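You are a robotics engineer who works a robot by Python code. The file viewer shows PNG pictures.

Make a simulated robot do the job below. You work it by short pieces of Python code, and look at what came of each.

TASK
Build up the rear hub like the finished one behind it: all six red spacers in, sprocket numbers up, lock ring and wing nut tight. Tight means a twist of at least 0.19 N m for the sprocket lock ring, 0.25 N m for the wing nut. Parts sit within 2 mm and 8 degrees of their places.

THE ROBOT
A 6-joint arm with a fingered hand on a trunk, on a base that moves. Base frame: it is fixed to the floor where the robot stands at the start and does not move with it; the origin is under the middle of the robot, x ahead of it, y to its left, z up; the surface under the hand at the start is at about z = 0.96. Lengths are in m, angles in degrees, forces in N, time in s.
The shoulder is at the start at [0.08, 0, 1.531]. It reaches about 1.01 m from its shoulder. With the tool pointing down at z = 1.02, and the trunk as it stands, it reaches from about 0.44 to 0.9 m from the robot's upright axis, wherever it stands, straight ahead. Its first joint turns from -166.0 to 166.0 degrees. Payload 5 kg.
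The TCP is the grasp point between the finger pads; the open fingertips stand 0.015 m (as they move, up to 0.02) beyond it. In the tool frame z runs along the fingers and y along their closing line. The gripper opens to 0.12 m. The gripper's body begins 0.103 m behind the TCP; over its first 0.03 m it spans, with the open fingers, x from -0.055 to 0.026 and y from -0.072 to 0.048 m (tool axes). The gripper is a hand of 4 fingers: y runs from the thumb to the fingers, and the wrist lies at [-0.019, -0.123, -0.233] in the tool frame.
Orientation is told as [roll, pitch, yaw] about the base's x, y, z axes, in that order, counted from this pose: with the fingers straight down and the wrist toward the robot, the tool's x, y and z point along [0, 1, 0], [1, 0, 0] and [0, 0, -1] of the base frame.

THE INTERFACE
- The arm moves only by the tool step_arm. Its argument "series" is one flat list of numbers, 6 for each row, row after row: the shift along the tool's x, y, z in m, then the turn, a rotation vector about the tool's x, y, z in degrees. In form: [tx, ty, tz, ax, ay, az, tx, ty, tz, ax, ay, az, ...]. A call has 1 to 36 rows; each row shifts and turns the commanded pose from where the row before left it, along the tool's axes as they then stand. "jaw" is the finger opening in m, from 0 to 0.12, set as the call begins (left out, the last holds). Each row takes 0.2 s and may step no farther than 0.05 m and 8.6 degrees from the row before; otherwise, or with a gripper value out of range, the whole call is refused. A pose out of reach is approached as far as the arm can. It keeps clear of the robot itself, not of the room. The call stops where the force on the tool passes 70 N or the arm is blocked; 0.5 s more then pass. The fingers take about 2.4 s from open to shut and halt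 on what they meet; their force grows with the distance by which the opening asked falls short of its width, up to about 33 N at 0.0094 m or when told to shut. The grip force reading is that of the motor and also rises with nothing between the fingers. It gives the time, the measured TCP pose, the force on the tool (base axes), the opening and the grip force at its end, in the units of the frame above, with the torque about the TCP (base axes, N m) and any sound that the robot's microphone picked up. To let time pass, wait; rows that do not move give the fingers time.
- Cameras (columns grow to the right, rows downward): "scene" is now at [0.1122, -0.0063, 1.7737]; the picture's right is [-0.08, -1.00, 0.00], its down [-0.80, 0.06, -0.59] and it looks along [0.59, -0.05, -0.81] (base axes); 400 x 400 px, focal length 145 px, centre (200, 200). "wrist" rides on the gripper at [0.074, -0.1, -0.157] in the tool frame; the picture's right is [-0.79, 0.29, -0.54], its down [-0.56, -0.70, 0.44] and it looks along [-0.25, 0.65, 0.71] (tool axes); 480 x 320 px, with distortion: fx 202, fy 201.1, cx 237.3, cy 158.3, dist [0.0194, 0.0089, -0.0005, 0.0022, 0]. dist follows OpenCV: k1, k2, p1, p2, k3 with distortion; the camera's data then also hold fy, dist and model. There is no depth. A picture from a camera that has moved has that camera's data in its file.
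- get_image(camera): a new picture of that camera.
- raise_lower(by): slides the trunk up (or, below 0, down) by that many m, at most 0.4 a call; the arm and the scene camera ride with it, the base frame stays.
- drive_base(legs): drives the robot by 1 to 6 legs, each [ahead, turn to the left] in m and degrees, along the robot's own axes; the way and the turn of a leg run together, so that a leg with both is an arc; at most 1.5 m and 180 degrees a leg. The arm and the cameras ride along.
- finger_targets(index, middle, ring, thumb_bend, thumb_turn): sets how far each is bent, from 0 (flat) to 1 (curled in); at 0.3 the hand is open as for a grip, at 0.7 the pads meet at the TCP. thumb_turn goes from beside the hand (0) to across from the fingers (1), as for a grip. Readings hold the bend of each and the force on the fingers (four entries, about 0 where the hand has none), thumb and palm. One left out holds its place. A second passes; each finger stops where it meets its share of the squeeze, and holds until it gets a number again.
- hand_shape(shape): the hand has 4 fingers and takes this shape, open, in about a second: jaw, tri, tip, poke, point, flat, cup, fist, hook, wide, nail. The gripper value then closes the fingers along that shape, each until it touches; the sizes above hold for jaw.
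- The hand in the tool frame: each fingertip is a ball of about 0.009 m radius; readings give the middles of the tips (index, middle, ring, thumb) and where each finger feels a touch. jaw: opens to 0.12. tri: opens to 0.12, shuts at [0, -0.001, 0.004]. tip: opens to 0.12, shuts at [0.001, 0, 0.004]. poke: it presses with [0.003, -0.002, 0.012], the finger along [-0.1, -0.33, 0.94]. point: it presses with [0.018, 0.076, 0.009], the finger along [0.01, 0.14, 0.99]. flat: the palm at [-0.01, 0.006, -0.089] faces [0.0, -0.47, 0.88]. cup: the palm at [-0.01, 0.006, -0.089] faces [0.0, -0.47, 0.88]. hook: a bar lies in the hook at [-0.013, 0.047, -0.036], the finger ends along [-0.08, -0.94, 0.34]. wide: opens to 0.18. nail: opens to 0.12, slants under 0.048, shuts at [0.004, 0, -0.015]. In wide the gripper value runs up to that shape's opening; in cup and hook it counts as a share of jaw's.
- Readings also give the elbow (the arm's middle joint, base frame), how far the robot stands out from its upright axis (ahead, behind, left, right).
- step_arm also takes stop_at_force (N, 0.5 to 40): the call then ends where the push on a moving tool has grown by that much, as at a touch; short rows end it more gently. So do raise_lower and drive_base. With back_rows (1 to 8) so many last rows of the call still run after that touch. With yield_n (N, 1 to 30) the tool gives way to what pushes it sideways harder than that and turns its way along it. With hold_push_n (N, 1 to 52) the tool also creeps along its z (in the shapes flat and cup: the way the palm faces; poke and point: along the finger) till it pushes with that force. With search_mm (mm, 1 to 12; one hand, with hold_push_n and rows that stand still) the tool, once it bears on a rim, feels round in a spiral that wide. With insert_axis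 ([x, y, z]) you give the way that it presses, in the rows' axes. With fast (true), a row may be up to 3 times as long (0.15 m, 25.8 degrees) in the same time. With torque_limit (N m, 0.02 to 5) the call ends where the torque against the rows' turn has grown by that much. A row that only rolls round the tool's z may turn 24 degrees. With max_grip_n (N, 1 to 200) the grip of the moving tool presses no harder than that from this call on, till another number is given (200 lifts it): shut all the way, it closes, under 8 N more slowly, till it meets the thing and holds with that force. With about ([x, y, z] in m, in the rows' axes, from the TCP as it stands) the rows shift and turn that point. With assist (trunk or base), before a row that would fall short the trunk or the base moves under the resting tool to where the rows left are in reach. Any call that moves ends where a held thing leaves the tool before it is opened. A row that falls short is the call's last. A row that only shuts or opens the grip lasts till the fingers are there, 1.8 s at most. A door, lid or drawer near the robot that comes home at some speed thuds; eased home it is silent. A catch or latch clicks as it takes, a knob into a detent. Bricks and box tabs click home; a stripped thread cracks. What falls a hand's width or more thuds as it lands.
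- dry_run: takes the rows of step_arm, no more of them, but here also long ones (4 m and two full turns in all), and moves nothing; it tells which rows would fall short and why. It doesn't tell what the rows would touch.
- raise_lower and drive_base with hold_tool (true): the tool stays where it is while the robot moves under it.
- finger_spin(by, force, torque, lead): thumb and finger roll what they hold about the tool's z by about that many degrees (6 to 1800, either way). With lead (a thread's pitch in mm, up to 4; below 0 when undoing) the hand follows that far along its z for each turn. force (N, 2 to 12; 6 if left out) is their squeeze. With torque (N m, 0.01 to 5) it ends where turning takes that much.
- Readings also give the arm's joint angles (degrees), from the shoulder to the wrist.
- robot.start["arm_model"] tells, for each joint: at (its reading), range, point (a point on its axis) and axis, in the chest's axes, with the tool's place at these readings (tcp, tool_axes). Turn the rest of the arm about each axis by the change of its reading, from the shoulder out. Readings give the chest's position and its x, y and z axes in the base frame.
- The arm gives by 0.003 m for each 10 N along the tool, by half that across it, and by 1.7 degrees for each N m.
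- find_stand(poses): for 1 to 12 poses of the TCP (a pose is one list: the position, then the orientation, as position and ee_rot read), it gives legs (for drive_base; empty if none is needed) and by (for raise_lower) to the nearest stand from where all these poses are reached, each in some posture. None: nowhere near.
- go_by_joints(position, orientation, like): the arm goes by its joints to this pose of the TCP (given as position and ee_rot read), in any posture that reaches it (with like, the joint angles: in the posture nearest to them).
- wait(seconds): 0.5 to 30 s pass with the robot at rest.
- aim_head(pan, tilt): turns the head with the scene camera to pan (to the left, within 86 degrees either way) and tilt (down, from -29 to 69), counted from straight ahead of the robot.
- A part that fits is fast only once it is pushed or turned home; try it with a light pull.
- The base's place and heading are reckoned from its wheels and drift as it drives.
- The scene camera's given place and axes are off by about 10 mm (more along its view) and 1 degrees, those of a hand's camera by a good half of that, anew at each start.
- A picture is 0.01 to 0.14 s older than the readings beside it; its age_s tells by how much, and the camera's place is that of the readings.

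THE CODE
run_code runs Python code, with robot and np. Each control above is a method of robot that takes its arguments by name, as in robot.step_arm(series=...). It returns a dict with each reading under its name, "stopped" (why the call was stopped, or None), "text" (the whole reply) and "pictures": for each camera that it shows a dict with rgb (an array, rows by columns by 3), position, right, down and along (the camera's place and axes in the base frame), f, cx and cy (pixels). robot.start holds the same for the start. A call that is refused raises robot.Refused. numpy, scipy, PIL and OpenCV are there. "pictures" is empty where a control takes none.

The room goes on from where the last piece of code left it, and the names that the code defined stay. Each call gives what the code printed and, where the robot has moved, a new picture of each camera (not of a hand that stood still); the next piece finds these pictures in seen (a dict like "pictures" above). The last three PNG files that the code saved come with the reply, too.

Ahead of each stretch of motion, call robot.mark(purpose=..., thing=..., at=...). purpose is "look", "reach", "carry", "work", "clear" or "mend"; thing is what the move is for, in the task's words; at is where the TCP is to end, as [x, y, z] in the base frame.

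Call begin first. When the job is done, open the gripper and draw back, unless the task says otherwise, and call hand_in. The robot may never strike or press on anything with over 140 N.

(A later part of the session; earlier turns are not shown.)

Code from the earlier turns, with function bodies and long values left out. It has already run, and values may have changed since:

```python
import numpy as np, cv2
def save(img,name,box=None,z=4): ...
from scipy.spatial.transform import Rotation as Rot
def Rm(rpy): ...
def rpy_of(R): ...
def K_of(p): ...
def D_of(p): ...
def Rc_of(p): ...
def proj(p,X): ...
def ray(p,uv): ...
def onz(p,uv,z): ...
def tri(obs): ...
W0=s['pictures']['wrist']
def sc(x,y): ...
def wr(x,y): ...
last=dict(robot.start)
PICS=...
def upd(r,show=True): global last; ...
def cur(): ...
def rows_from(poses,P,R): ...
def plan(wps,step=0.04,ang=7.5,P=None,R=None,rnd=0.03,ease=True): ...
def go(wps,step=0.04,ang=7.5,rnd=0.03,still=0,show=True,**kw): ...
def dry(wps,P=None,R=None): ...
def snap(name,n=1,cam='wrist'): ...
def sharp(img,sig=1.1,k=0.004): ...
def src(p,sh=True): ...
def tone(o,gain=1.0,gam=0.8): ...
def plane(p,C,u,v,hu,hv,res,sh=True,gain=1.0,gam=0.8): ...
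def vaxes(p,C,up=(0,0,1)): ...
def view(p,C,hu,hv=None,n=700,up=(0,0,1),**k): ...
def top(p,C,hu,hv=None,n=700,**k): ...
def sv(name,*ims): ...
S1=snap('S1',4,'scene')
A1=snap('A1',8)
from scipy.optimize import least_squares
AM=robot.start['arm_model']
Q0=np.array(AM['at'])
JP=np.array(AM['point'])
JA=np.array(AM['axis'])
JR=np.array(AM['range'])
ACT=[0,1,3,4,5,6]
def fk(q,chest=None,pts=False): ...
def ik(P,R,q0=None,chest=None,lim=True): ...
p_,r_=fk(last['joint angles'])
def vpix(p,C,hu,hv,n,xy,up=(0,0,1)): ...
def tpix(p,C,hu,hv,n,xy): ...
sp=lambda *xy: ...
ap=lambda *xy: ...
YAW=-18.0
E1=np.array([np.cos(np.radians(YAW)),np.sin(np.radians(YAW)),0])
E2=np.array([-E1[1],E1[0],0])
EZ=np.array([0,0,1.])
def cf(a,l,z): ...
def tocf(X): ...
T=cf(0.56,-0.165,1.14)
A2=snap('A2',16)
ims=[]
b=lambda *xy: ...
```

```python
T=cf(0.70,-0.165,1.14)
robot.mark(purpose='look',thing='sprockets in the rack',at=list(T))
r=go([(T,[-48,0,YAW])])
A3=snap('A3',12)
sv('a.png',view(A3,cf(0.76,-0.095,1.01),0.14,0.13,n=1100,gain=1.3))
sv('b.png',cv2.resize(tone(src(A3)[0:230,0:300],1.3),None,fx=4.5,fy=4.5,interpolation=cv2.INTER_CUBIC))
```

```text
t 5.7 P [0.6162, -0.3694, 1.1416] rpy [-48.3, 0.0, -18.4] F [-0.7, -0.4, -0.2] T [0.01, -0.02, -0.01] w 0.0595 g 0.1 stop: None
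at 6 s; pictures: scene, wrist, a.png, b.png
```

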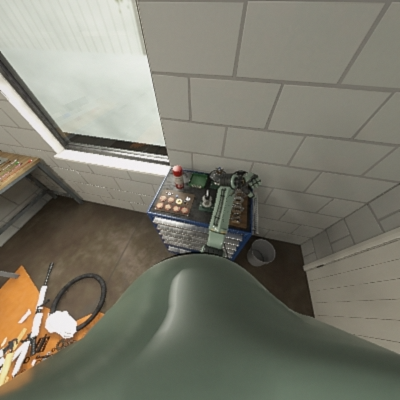

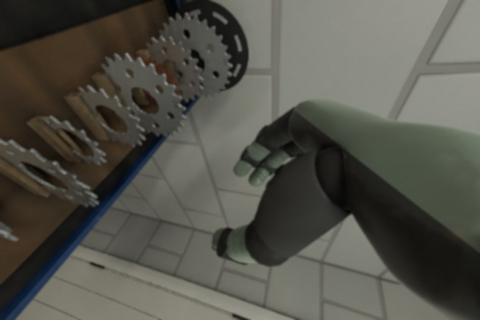

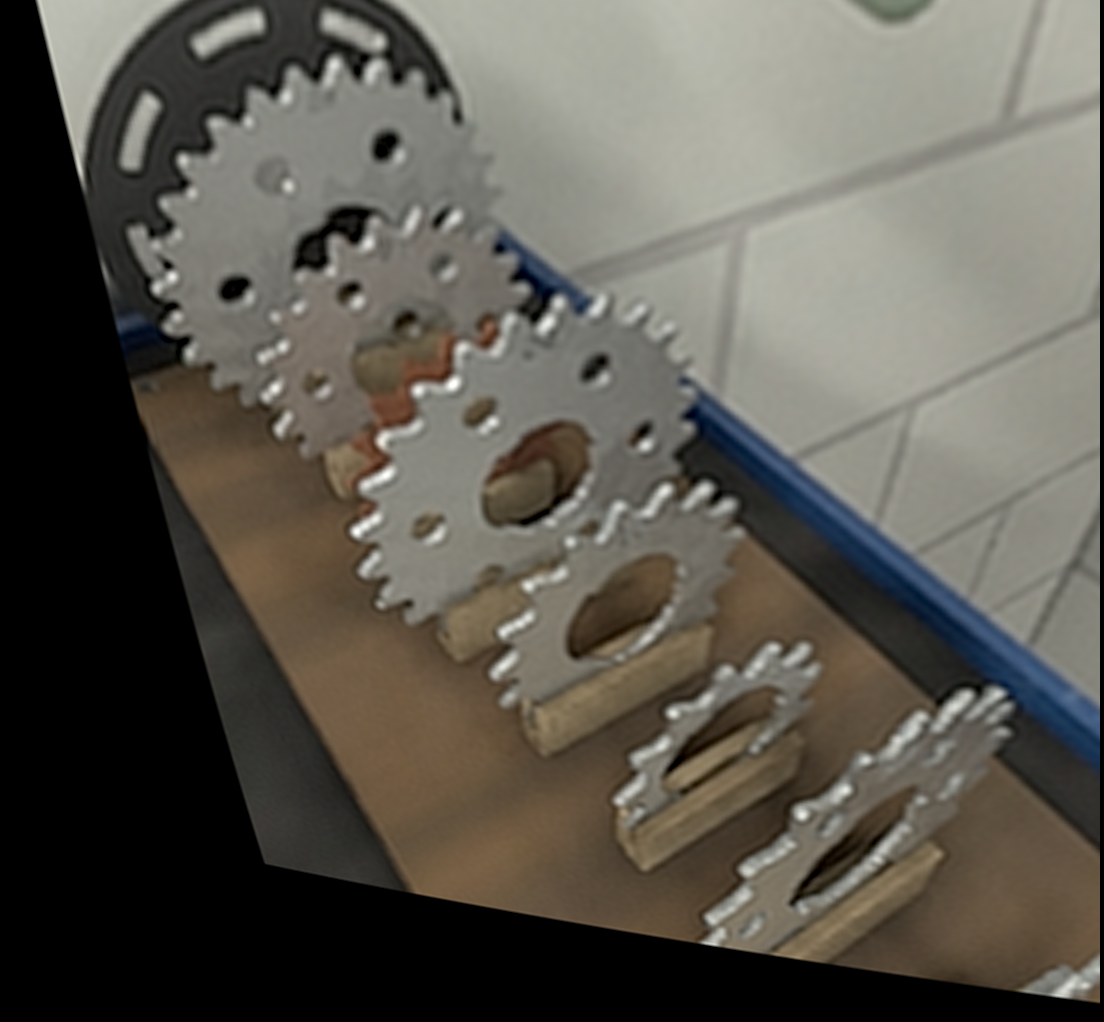

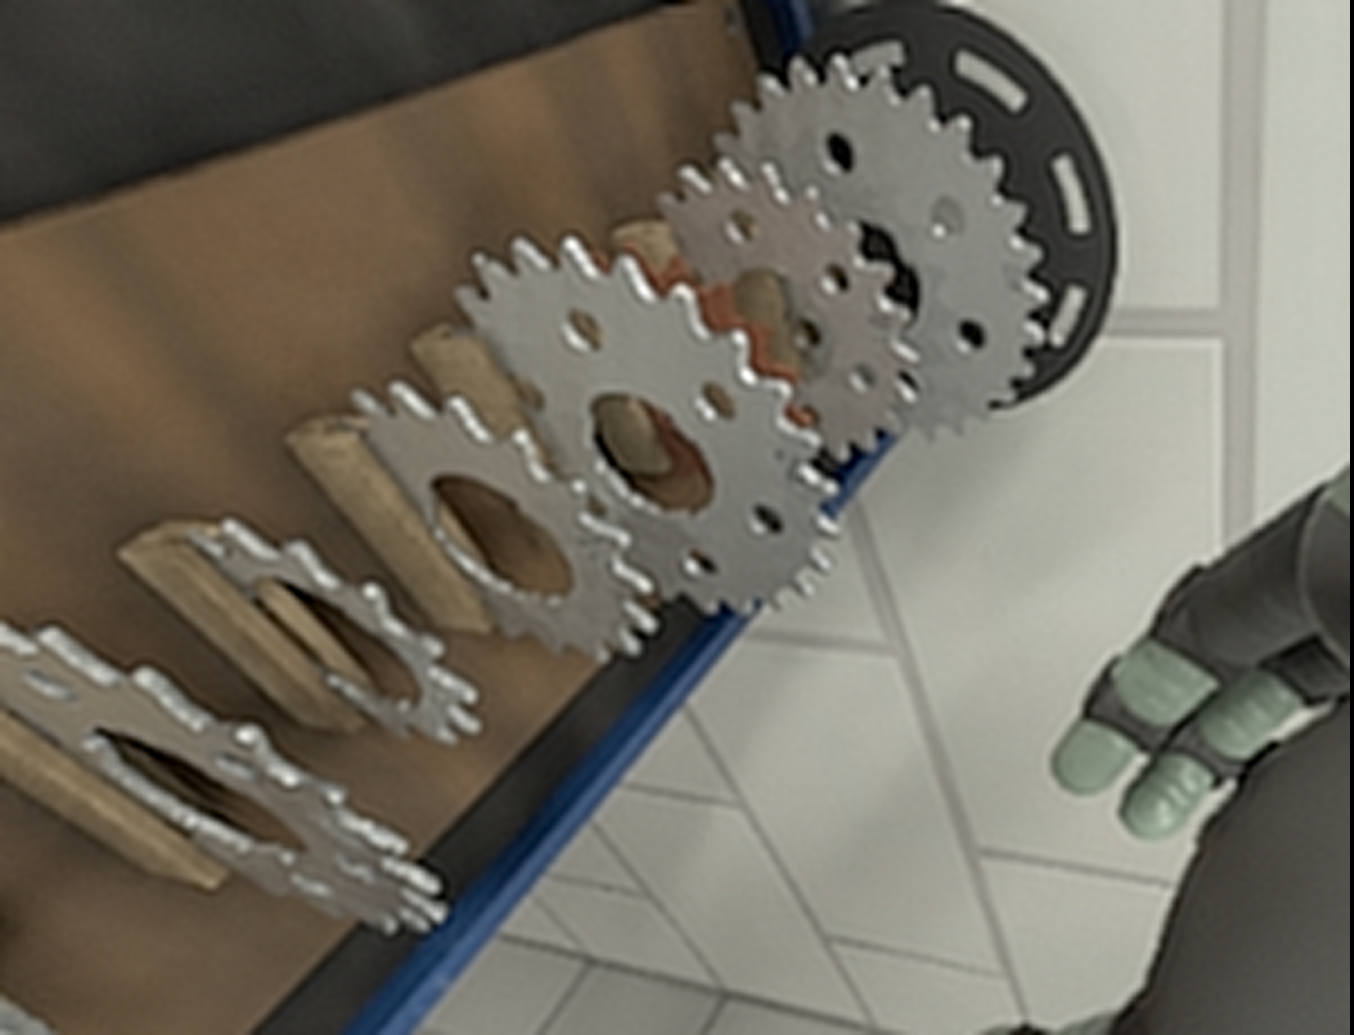

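```python
A3=snap('A3',30)
b2=lambda *xy: vpix(A2,cf(0.65,-0.084,1.01),.12,.11,1100,xy)
b3=lambda *xy: vpix(A3,cf(0.76,-0.095,1.01),.14,.13,1100,xy)
for n,a,b_ in [('24 h1',(306,258),(428,525)),('24 h2',(351,150),(481,411)),('24 h3',(466,128),(597,368)),('24 h4',(522,210),(641,435)),('21 h',(283,80),(350,293)),('28 h',(195,85),(234,289)),('16 bore',(468,347),(622,607)),('18 bore',(592,494),(857,842)),('b3',(495,668),None),('b4 foot',(395,483),(645,872))]:
    if b_ is None: continue
    X,e=tri([(A2,b2(*a)),(A3,b3(*b_))]);print(n,tocf(X),e)
sv('a.png',plane(A3,cf(0.772,-0.10,1.03),-E2,-EZ,0.04,0.04,0.00011,gain=1.3),plane(A3,cf(0.89,-0.10,1.045),-E2,-EZ,0.04,0.04,0.00011,gain=1.3))
```

```text
24 h1 [ 0.7644 -0.0632  1.0183] [array([-0.04, -0.07]), array([0.08, 0.09])]
24 h2 [ 0.7634 -0.0787  1.0469] [array([-0.02, -0.03]), array([0.03, 0.03])]
24 h3 [ 0.7627 -0.1104  1.0472] [array([-0.24, -0.29]), array([0.38, 0.34])]
24 h4 [ 0.7635 -0.1265  1.0193] [array([-0.4 , -0.47]), array([0.62, 0.54])]
21 h [ 0.8347 -0.0788  1.0406] [array([-0.13, -0.23]), array([0.21, 0.27])]
28 h [ 0.874  -0.0581  1.0286] [array([-0.17, -0.41]), array([0.28, 0.49])]
16 bore [ 0.7298 -0.0963  1.0011] [array([0.04, 0.05]), array([-0.07, -0.06])]
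18 bore [ 0.6524 -0.0957  1.0074] [array([0.2 , 0.23]), array([-0.44, -0.26])]
b4 foot [ 0.6675 -0.0553  1.0132] [array([0.4 , 0.61]), array([-1.06, -0.76])]
at 6 s; pictures: a.png
```

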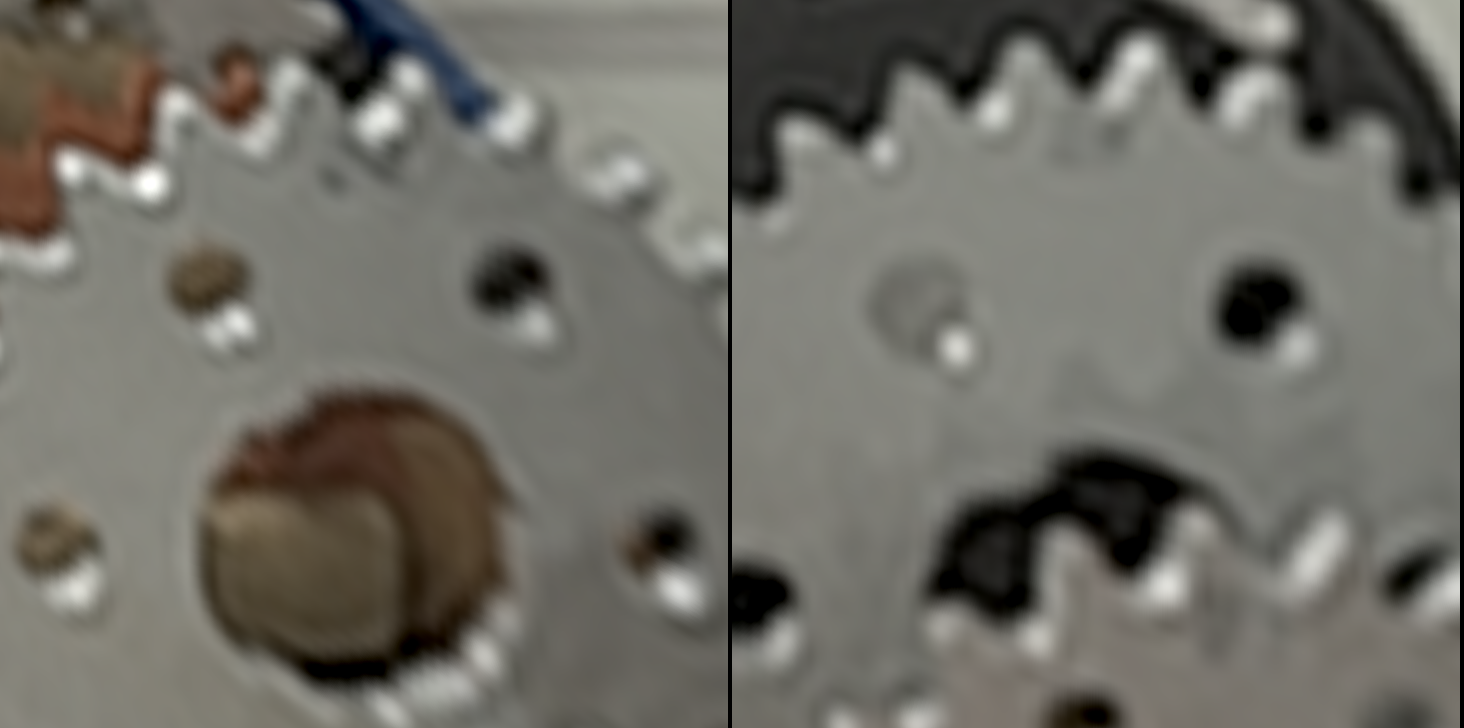

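```python
def rawplane(p,C,u,v,hu,hv,res,sh=True):
    a=np.arange(-hu,hu,res)+res/2; b=np.arange(-hv,hv,res)+res/2
    X=np.array(C,float)+a[None,:,None]*np.array(u,float)+b[:,None,None]*np.array(v,float)
    uv=proj(p,X).astype(np.float32)
    return cv2.remap(src(p,sh),uv[...,0],uv[...,1],cv2.INTER_CUBIC)
def enh(o,rng=30,m=None):
    g=o.mean(2); h,w=g.shape; m=m or np.median(g[h//2:3*h//4,w//3:2*w//3]); g=np.clip((g-m)/rng*100+150,0,255).astype(np.uint8); return np.dstack([g]*3)
RP=lambda N: 0.0127/(2*np.sin(np.pi/N))
SL={1:14,2:11,3:18,4:12,5:16,6:24,8:21,9:28}
rowsA=[]
for p in (A2,A3):
    row=[]
    for k,N in SL.items():
        a=0.7635+(k-6)*0.0365; zc=0.9675+RP(N)+0.003
        row.append(enh(rawplane(p,cf(a,-0.095,zc+RP(N)-0.008),-E2,-EZ,0.018,0.018,0.0001)))
    rowsA.append(np.vstack([np.hstack(row[:4]),np.hstack(row[4:])]))
sv('a.png',rowsA[0]);sv('b.png',rowsA[1])
save(A3['rgb'],'c.png',None,3)
```

```text
at 6 s; pictures: a.png, b.png, c.png
```

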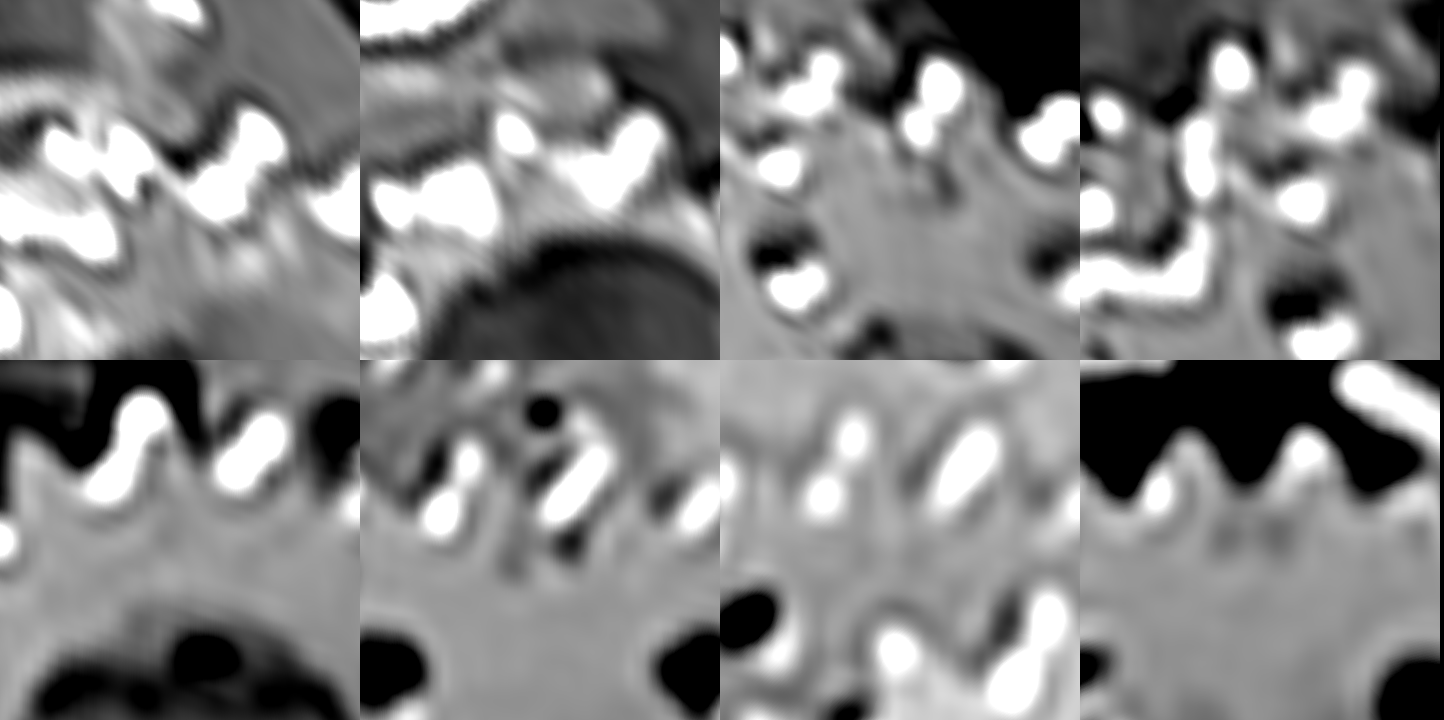

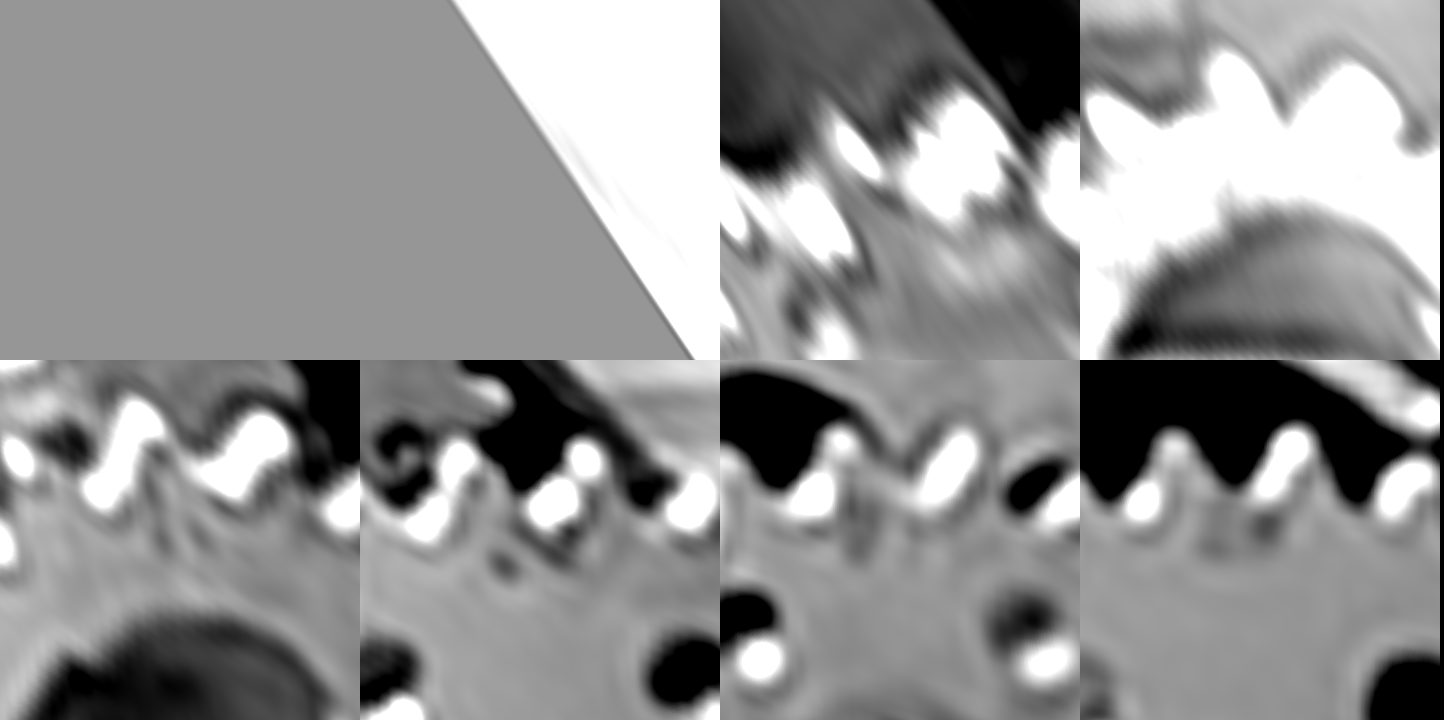

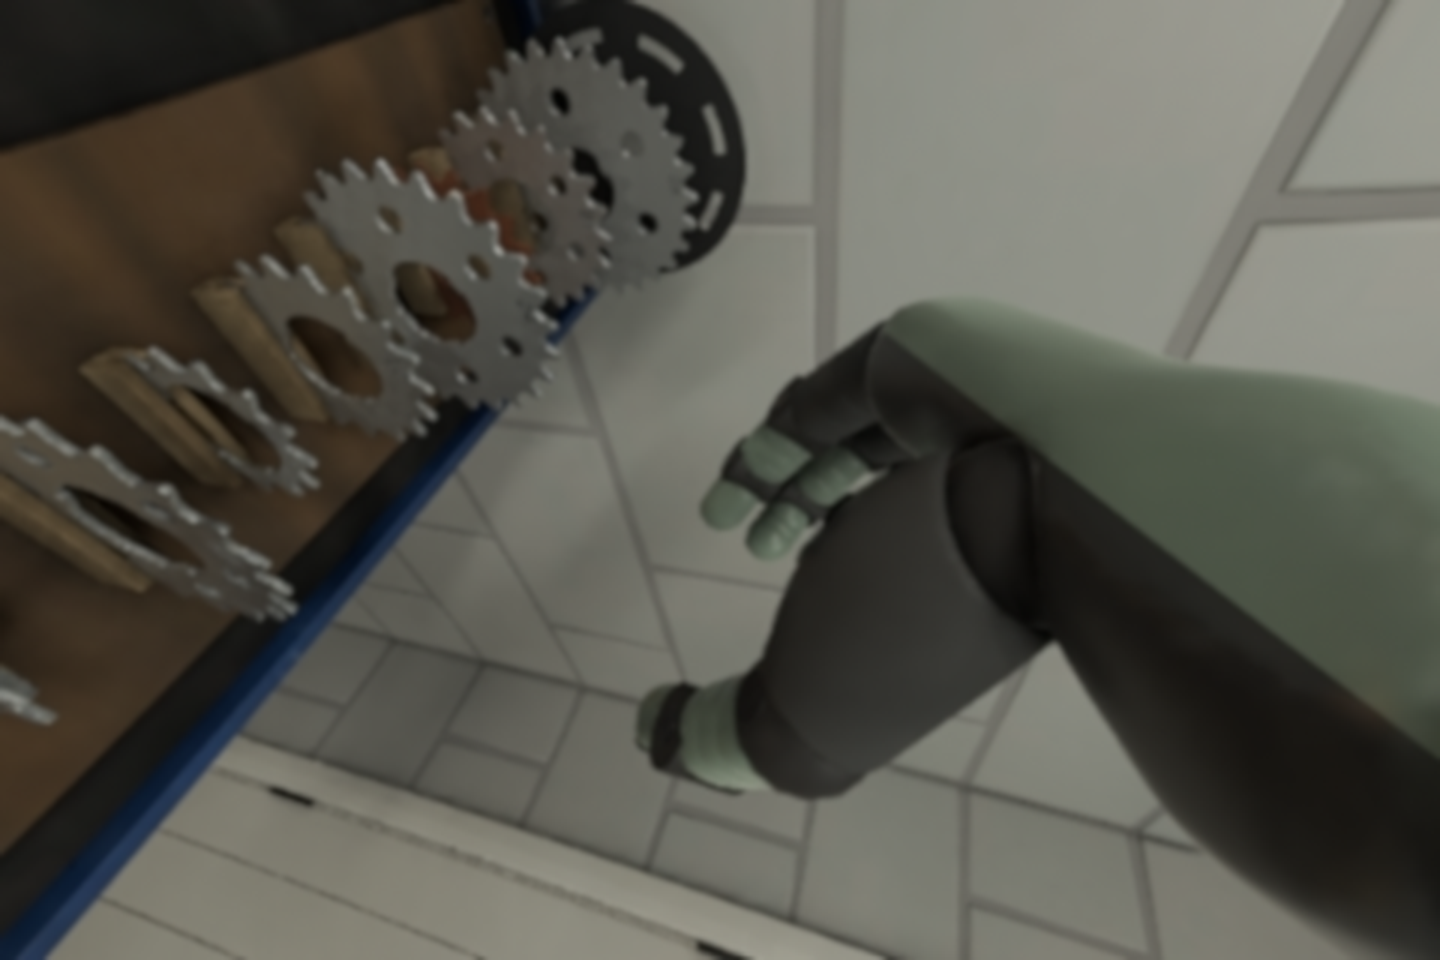

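```python
t3=lambda x,y:((x+.5)/3-.5,(y+.5)/3-.5)
for a,b_ in [((865,138),(826,215)),((1208,127),(1265,208)),((643,350),(602,434))]:
    X,e=tri([(A2,t3(*a)),(A3,t3(*b_))]);print(tocf(X),e)
b45=lambda x,y:((x+.5)/4.5-.5,(y+.5)/4.5-.5); b6=lambda x,y:(40+(x+.5)/6-.5,(y+.5)/6-.5)
for a,b_ in [((1333,95),(1073,193)),((1315,232),(1067,316))]:
    X,e=tri([(A2,b6(*a)),(A3,b45(*b_))]);print('guard slot',tocf(X),e)
# wall picture from several views
for al in (0.98,1.0):
    sv('a.png' if al<0.99 else 'b.png',*[plane(p,cf(al,-0.1,1.1),-E2,-EZ,0.3,0.3,0.0012,gain=1.2) for p in (A1,A2,A3)])
sv('c.png',plane(A3,cf(0.9095,-0.095,1.035),-E2,-EZ,0.08,0.08,0.0002,gain=1.3),plane(A1,cf(0.9095,-0.095,1.035),-E2,-EZ,0.08,0.08,0.0002,gain=1.3))
```

```text
[ 0.9921 -0.1588  1.1286] [array([-0.82, -0.54]), array([1.03, 0.62])]
[ 1.0055 -0.1632  1.3572] [array([-0.23,  0.13]), array([ 0.31, -0.14])]
[ 1.0115 -0.3927  0.8914] [array([0.3 , 0.21]), array([-0.35, -0.22])]
guard slot [ 0.9189 -0.0845  1.0839] [array([-0.16, -0.24]), array([0.23, 0.29])]
guard slot [ 0.9096 -0.1202  1.0798] [array([-0.08, -0.08]), array([0.1 , 0.09])]
at 6 s; pictures: a.png, b.png, c.png
```

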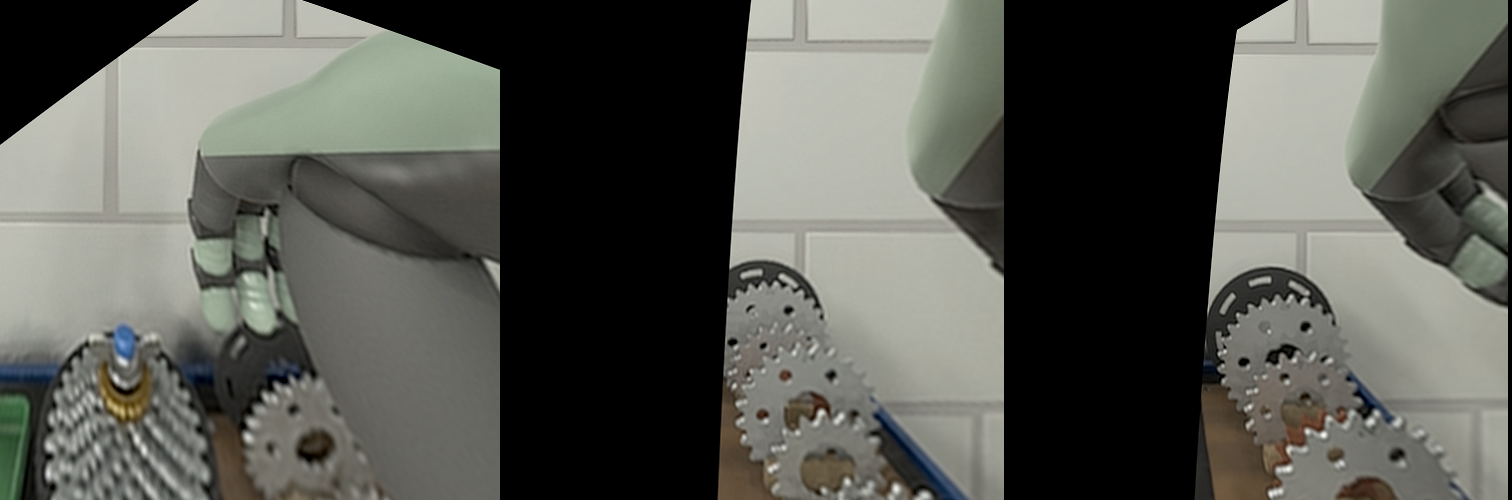

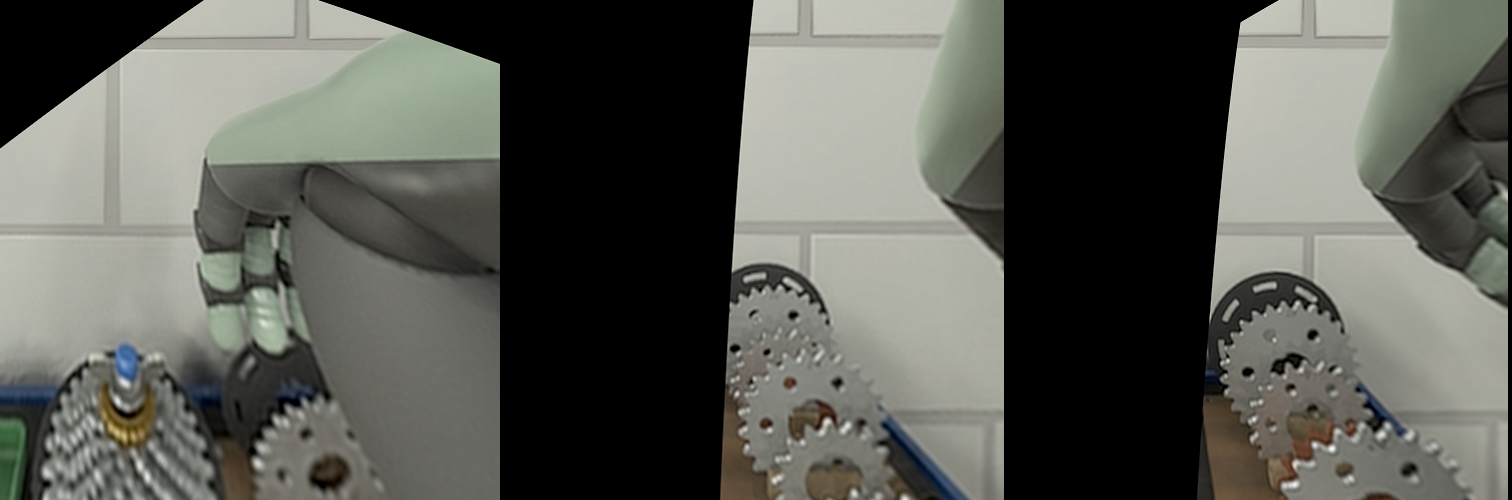

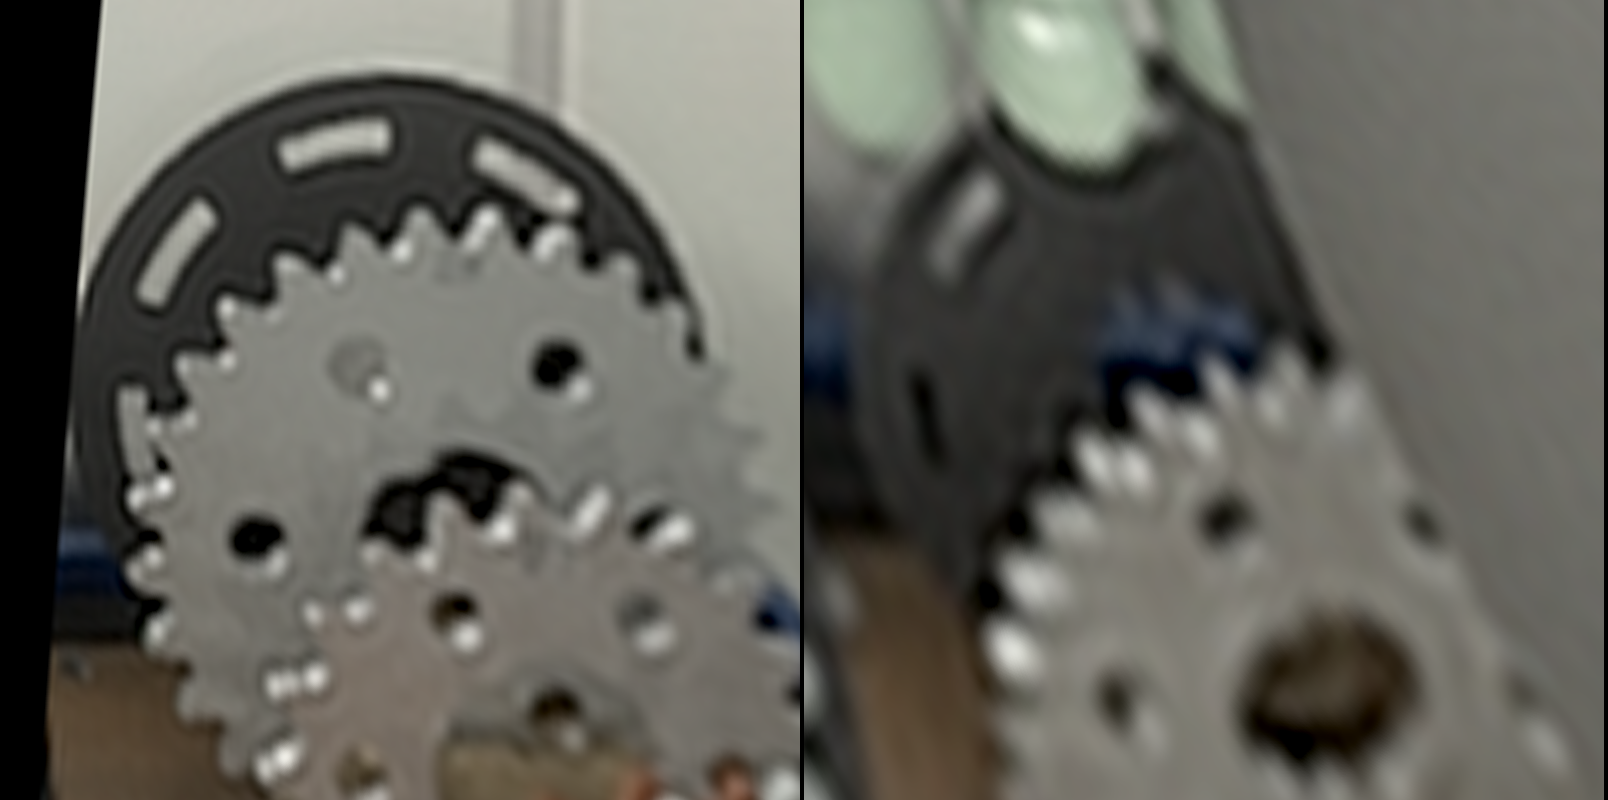

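```python
for dz in (0,-0.05,-0.1,-0.15):
    ch=np.array(last['chest position'])+[0,0,dz]
    print(dz,ik(cf(0.91,-0.09,1.085),Rm([0,0,YAW]),chest=ch),ik(cf(0.91,-0.09,1.16),Rm([0,0,YAW]),chest=ch))
def Rplace(psi,dip=0):
    a=np.radians(psi+YAW); z=np.array([np.cos(a),np.sin(a),0]); y=np.array([0,0,-1.]); x=np.cross(y,z)
    R=np.c_[x,y,z]
    return R@Rot.from_rotvec([-np.radians(dip),0,0]).as_matrix()
HUB=np.array([0.652,-0.1004,0])
for dz in (0,-0.08):
  ch=np.array(last['chest position'])+[0,0,dz]
  for psi in (30,45,60,90,-45,-60,-90):
    R=Rplace(psi); P=HUB+[0,0,1.08]-R[:,2]*0.045
    q,e=ik(P,R,q0=[20,20,0,100,-60 if psi<0 else 60,-70,-120 if psi<0 else 120],chest=ch)
    q2,e2=ik(P,R,q0=[20,20,0,100,-60 if psi<0 else 60,-70,120 if psi<0 else -120],chest=ch)
    print(dz,psi,q.round(0),round(e,1),q2.round(0),round(e2,1))
for p in (W0,): 
    sv('a.png',view(PICS['W0'],[0.652,-0.1,1.05],0.09,gain=1.3),view(A1,[0.652,-0.1,1.07],0.045,up=E1,gain=1.8))
```

```text
0 (array([ 28.5809,  68.1001,   0.    ,  11.9309,   9.1297, -43.4727, -15.0825]), np.float64(1.5960140612263964)) (array([ 28.6021,  63.2553,   0.    ,  35.1213,   7.192 , -62.0375, -11.8846]), np.float64(5.025852765219934e-13))
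-0.05 (array([ 28.6021,  63.2952,   0.    ,  30.8489,   7.5053, -57.8397, -12.51  ]), np.float64(1.1215559491095303e-13)) (array([ 28.602 ,  64.7293,   0.    ,  40.4042,   6.8144, -68.7441, -10.9788]), np.float64(1.4062104818267718e-11))
-0.1 (array([ 28.602 ,  63.7928,   0.    ,  38.1791,   6.9741, -65.6054, -11.3906]), np.float64(1.2959846281872898e-13)) (array([ 28.6018,  67.4972,   0.    ,  42.9776,   6.6043, -74.0489, -10.3204]), np.float64(2.7308616229738963e-13))
-0.15 (array([ 28.6019,  65.9797,   0.    ,  41.9728,   6.6947, -71.5436, -10.6262]), np.float64(1.2179417727811068e-11)) (array([ 28.6017,  71.2368,   0.    ,  43.4655,   6.4855, -78.2489,  -9.8241]), np.float64(2.346485387983159e-13))
0 30 [ 25.  -6.   0. 117.  31. -67. 142.] 0.0 [   4.  -11.    0.  118.   -8.  -51. -172.] 72.5
0 45 [ 33.   1.   0. 109.  45. -80. 124.] 0.0 [   3.  -11.    0.  116.  -10.  -46. -172.] 118.0
0 60 [ 38.  10.   0.  98.  52. -93. 110.] 0.0 [   3.  -12.    0.  112.  -14.  -38. -172.] 162.7
0 90 [  37.   32.    0.   65.   53. -109.   83.] 0.0 [  28.   20.    0.  108.   50. -115. -172.] 248.8
0 -45 [ -19.   16.    0.   89.  -52.  -93. -107.] 0.0 [ 13. -12.   0. 111.  15. -36. 172.] 178.1
0 -60 [ -18.   27.    0.   72.  -54. -101.  -94.] 0.0 [ 12. -11.   0. 103.  24. -19. 172.] 220.8
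0 -90 [-13.  59.   0.  12. -44. -99. -56.] 9.6 [ -11.   23.    0.  100.  -55. -115.  172.] 298.2
-0.08 30 [ 25.  -2.   0. 127.  29. -79. 150.] 0.0 [   5.   -6.    0.  129.   -4.  -67. -172.] 75.3
-0.08 45 [ 33.   5.   0. 119.  44. -90. 133.] 0.0 [   5.   -6.    0.  128.   -2.  -67. -172.] 120.9
-0.08 60 [  38.   13.    0.  107.   53. -100.  121.] 0.0 [  25.   16.    0.  124.   40. -112. -172.] 161.1
-0.08 90 [  38.   32.    0.   76.   58. -115.   94.] 5.3 [  31.   23.    0.  113.   60. -115. -172.] 224.2
-0.08 -45 [ -19.   19.    0.   99.  -53. -100. -117.] 0.0 [  -8.   16.    0.  122.  -38. -110.  172.] 176.8
-0.08 -60 [ -18.   29.    0.   83.  -56. -108. -104.] 0.0 [ -11.   21.    0.  115.  -49. -115.  172.] 209.4
-0.08 -90 [ -13.   55.    0.   34.  -48. -114.  -69.] 0.0 [ -14.   25.    0.  103.  -65. -115.  172.] 273.8
at 6 s; pictures: a.png
```

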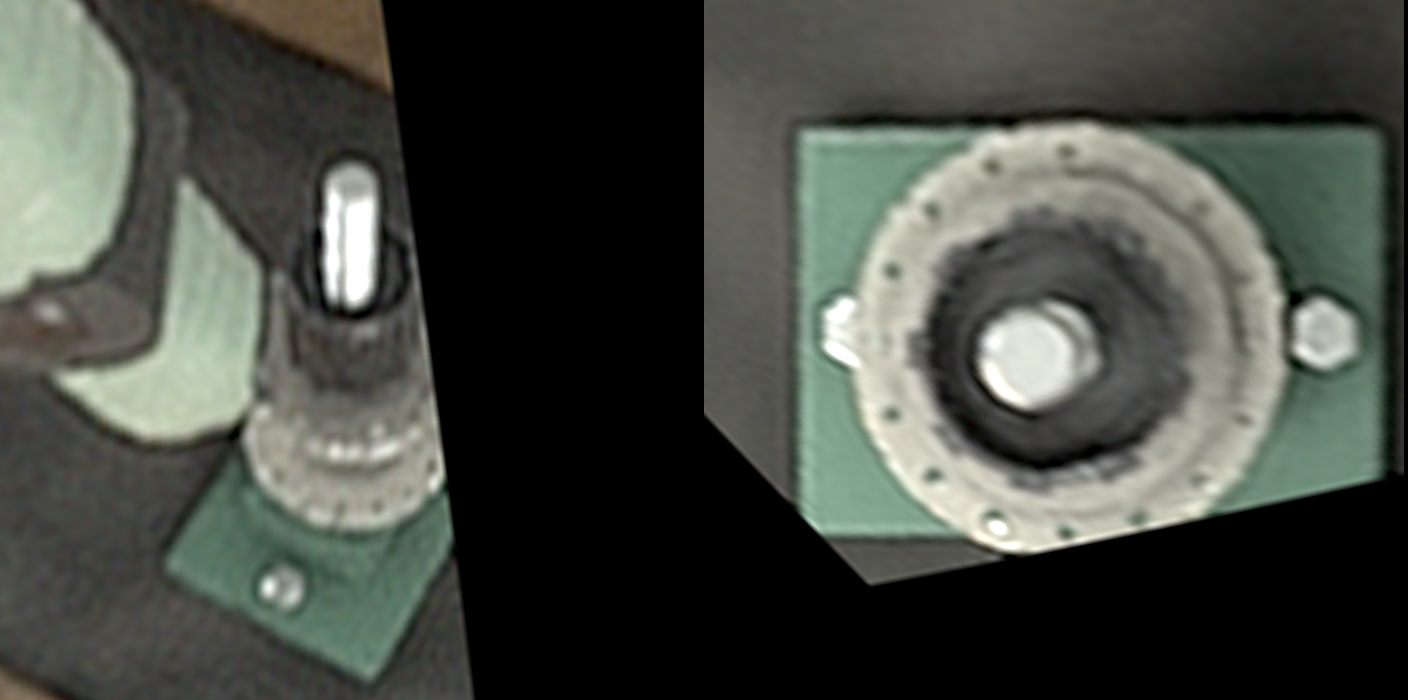

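```python
T=cf(0.905,-0.09,1.19)
print(dry([(T,[0,0,YAW])]))
robot.mark(purpose='reach',thing='spoke guard',at=list(cf(0.91,-0.09,1.085)))
r=go([(T,[0,0,YAW])],jaw=0.018)
r=upd(robot.raise_lower(by=-0.05)); print(r['text'])
A4=snap('A4',12)
save(A4['rgb'],'a.png',None,3)
sv('b.png',plane(A4,cf(0.85,-0.04,1.05),-E2,-E1,0.17,0.14,0.0003,gain=1.3))
```

```text
every row is in reach
fingertips at the last pose, as now bent (base frame): [[0.872, -0.37, 1.185], [0.865, -0.391, 1.185], [0.86, -0.411, 1.189], [0.794, -0.354, 1.186]]
t 7.7 P [0.8305, -0.3654, 1.1889] rpy [0.1, -0.2, -17.5] F [-0.1, 0.3, 0.3] T [0.0, 0.03, 0.03] w 0.0184 g 0.0 stop: None
t 8.9 P [0.8329, -0.3658, 1.139] rpy [0.2, -0.3, -17.5] F [-0.1, -0.8, -0.6] T [0.04, 0.0, 0.01] w 0.0185 g 0.1 stop: None
clock: 8.9
position: [0.8329, -0.3658, 1.139]
ee_rot: [0.2, -0.3, -17.5]
ft_force: [-0.1, -0.8, -0.6]
ft_torque: [0.04, 0.0, 0.01]
width: 0.0185
gripper_force: 0.1
shape: jaw
bend: [0.64, 0.65, 0.64, 0.64, 1.0]
finger forces: [0.0, 0.0, 0.0, 0.0, 0.0, 0.0]
fingertips: [[0.008, 0.0182, 0.0049], [-0.0135, 0.0178, 0.0043], [-0.0356, 0.019, 0.0004], [0.0002, -0.0188, 0.0027]]
joint angles: [28.9, 62.2, 0.0, 41.8, 7.5, -67.4, -11.9]
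elbow: [0.4112, -0.1836, 1.3282]
trunk travel left (down, up): [-0.76, 0.08]
robot x, y, heading: [0.0015, -0.0032, 0.1]
stands out: [0.894, 0.296, 0.338, 0.432]
chest position: [-0.0003, -0.0, 1.483]
chest axes: [[1.0, 0.0, -0.0001], [0.0, 1.0, 0.0002], [0.0001, -0.0002, 1.0]]
head pan, tilt: [-4.4, 53.8]
at 9 s; pictures: scene, wrist, a.png, b.png
```

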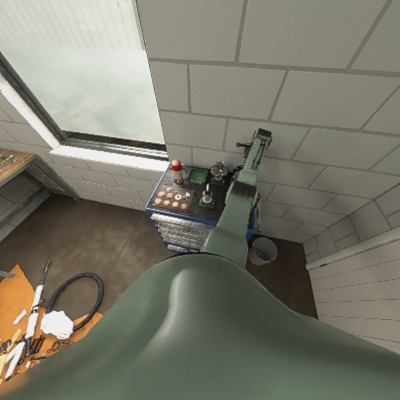

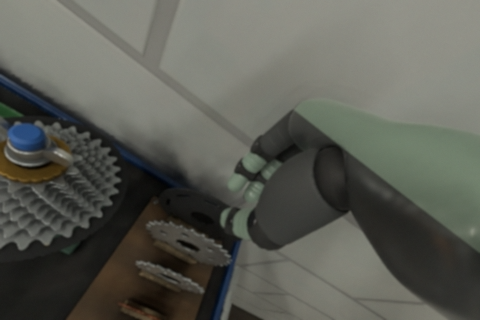

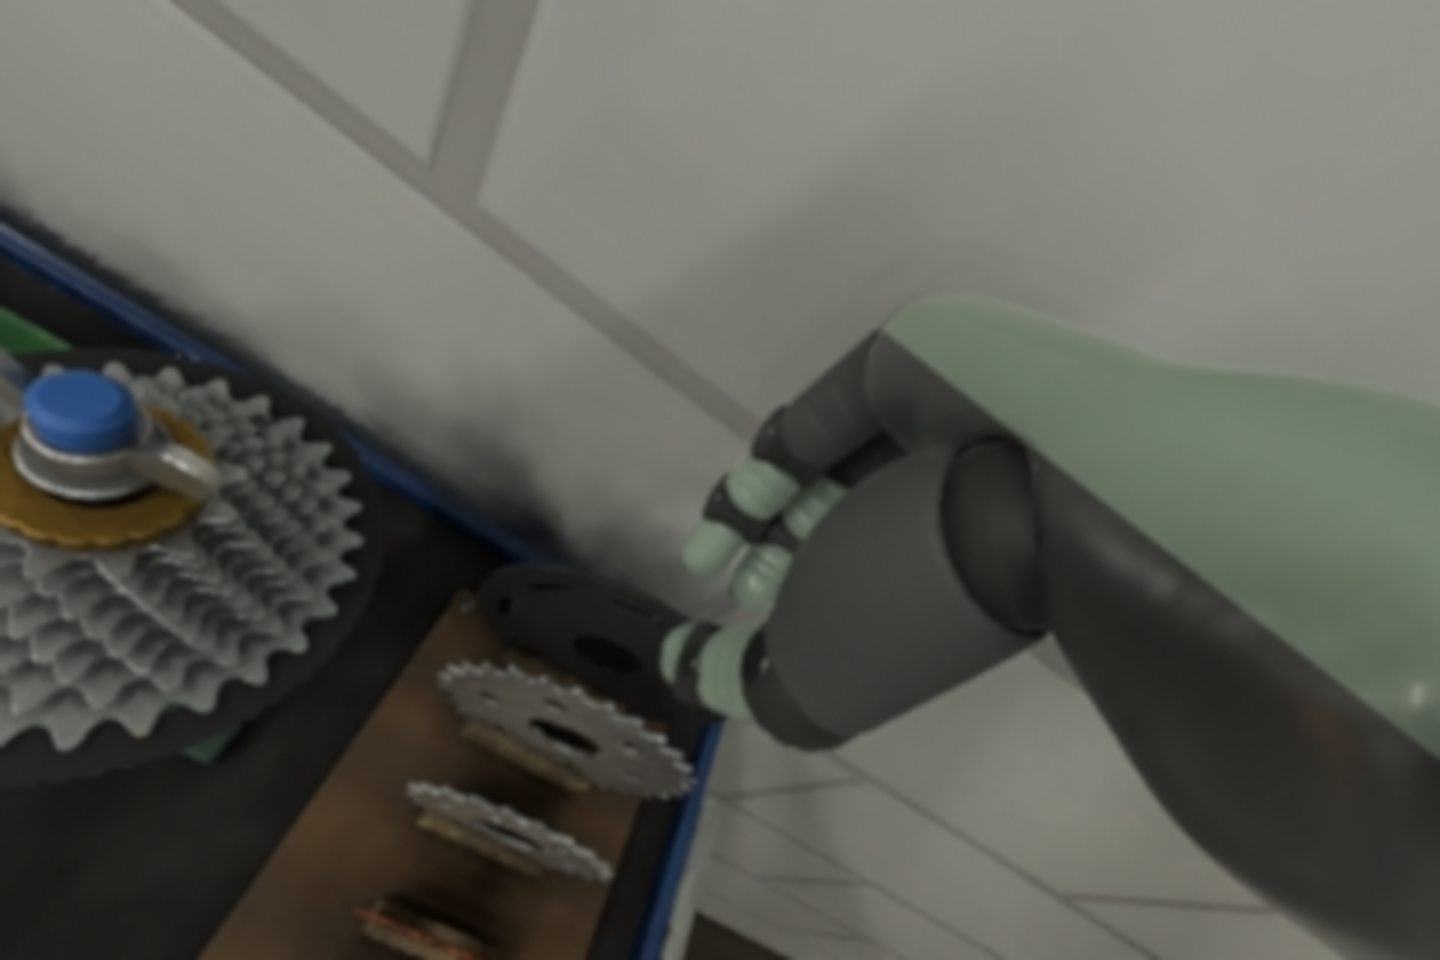

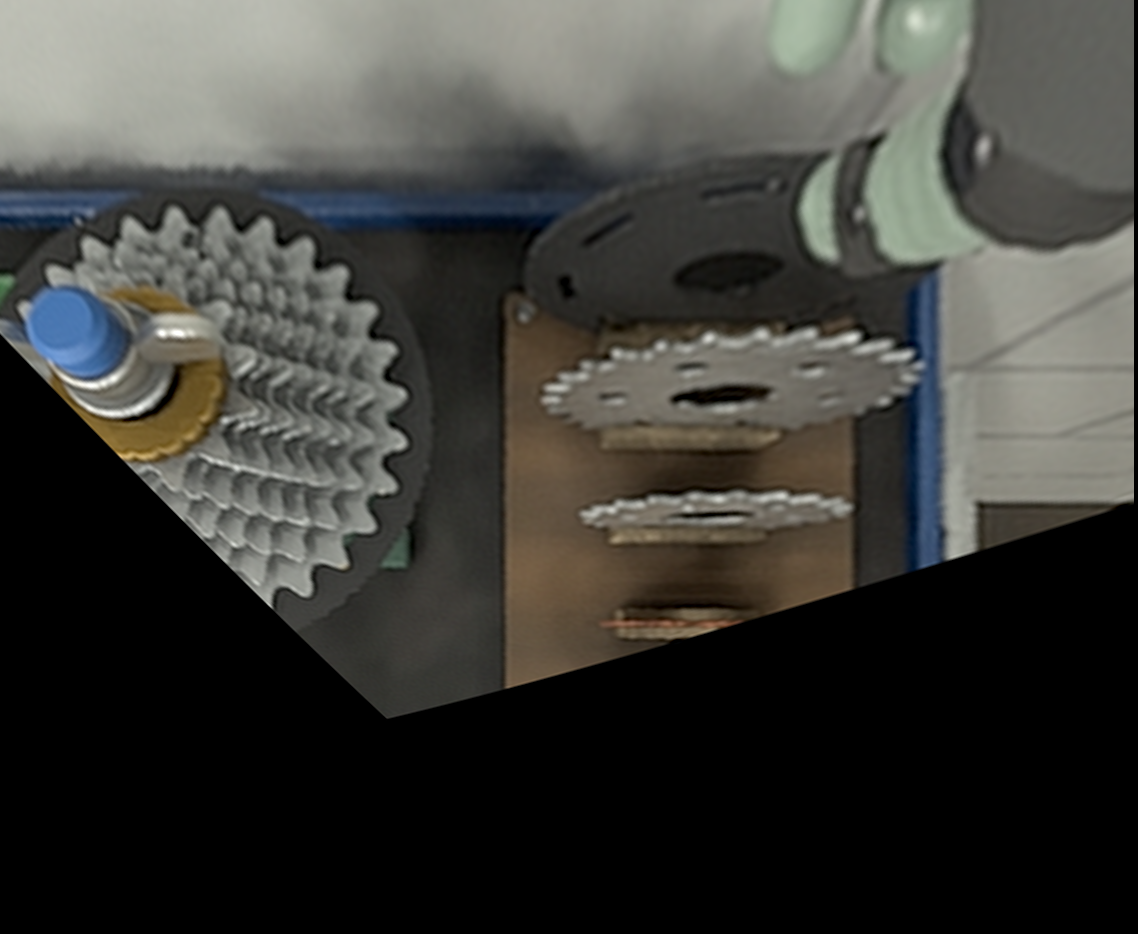

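```python
for k,p in PICS.items():
    if 'dist' in p:
        print(k,p['R'].T@(p['position']-p['P']),np.degrees(Rot.from_matrix(p['R'].T@Rc_of(p).T).as_rotvec()))
def circ(C,n,r,N=90,a0=0,a1=360,u=None):
    n=np.array(n,float);n/=np.linalg.norm(n)
    if u is None: u=np.cross(n,[0,0,1.]) if abs(n[2])<.9 else np.array([1.,0,0])
    u=u-n*(u@n);u=u/np.linalg.norm(u);v=np.cross(n,u);t=np.radians(np.linspace(a0,a1,N,endpoint=(a1-a0)<360))
    return np.array(C)+r*(np.cos(t)[:,None]*u+np.sin(t)[:,None]*v)
def crop(p,box,z=8,curves=(),pts=(),gain=1.3,sh=True,gam=0.8):
    x0,y0,x1,y1=[int(b) for b in box]
    xs=x0+(np.arange(int((x1-x0)*z))+.5)/z-.5; ys=y0+(np.arange(int((y1-y0)*z))+.5)/z-.5
    mx,my=np.meshgrid(xs.astype(np.float32),ys.astype(np.float32))
    im=np.ascontiguousarray(tone(cv2.remap(src(p,sh),mx,my,cv2.INTER_CUBIC),gain,gam))
    cols=[(255,0,0),(0,255,0),(0,200,255),(255,255,0),(255,0,255)]
    for i,c in enumerate(curves):
        uv=(proj(p,c)-[x0,y0]+.5)*z-.5
        for q in uv:
            if abs(q).max()<5000: cv2.circle(im,(int(round(q[0])),int(round(q[1]))),1,cols[i%5],-1)
    for q in pts:
        q=(np.array(q)-[x0,y0]+.5)*z-.5; cv2.circle(im,(int(round(q[0])),int(round(q[1]))),1,(255,0,255),-1)
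    return im
def tipc(p):
    out=[]
    for t in p['rd']['fingertips']:
        C=p['P']+p['R']@np.array(t); out.append(circ(C,C-p['position'],0.009,40))
    return out
sv('a.png',crop(A4,(200,140,290,250),8,tipc(A4)),crop(A3,(200,130,290,270),6,tipc(A3)))
sv('b.png',crop(A1,(190,130,290,290),6,tipc(A1)),crop(PICS['W0'],(180,120,290,300),6,tipc(PICS['W0'])))
sv('c.png',crop(A4,(120,180,250,310),8))
```

```text
W0 [ 0.0763 -0.0986 -0.1566] [-34.8506  47.9414 140.5509]
A1 [ 0.0747 -0.0998 -0.1568] [-34.7695  48.1653 140.5073]
A2 [ 0.0752 -0.1    -0.1587] [-34.7641  48.2865 140.5416]
A3 [ 0.0749 -0.0998 -0.1577] [-34.7327  48.284  140.4624]
A4 [ 0.076  -0.1007 -0.1563] [-35.0892  47.923  140.4656]
at 9 s; pictures: a.png, b.png, c.png
```

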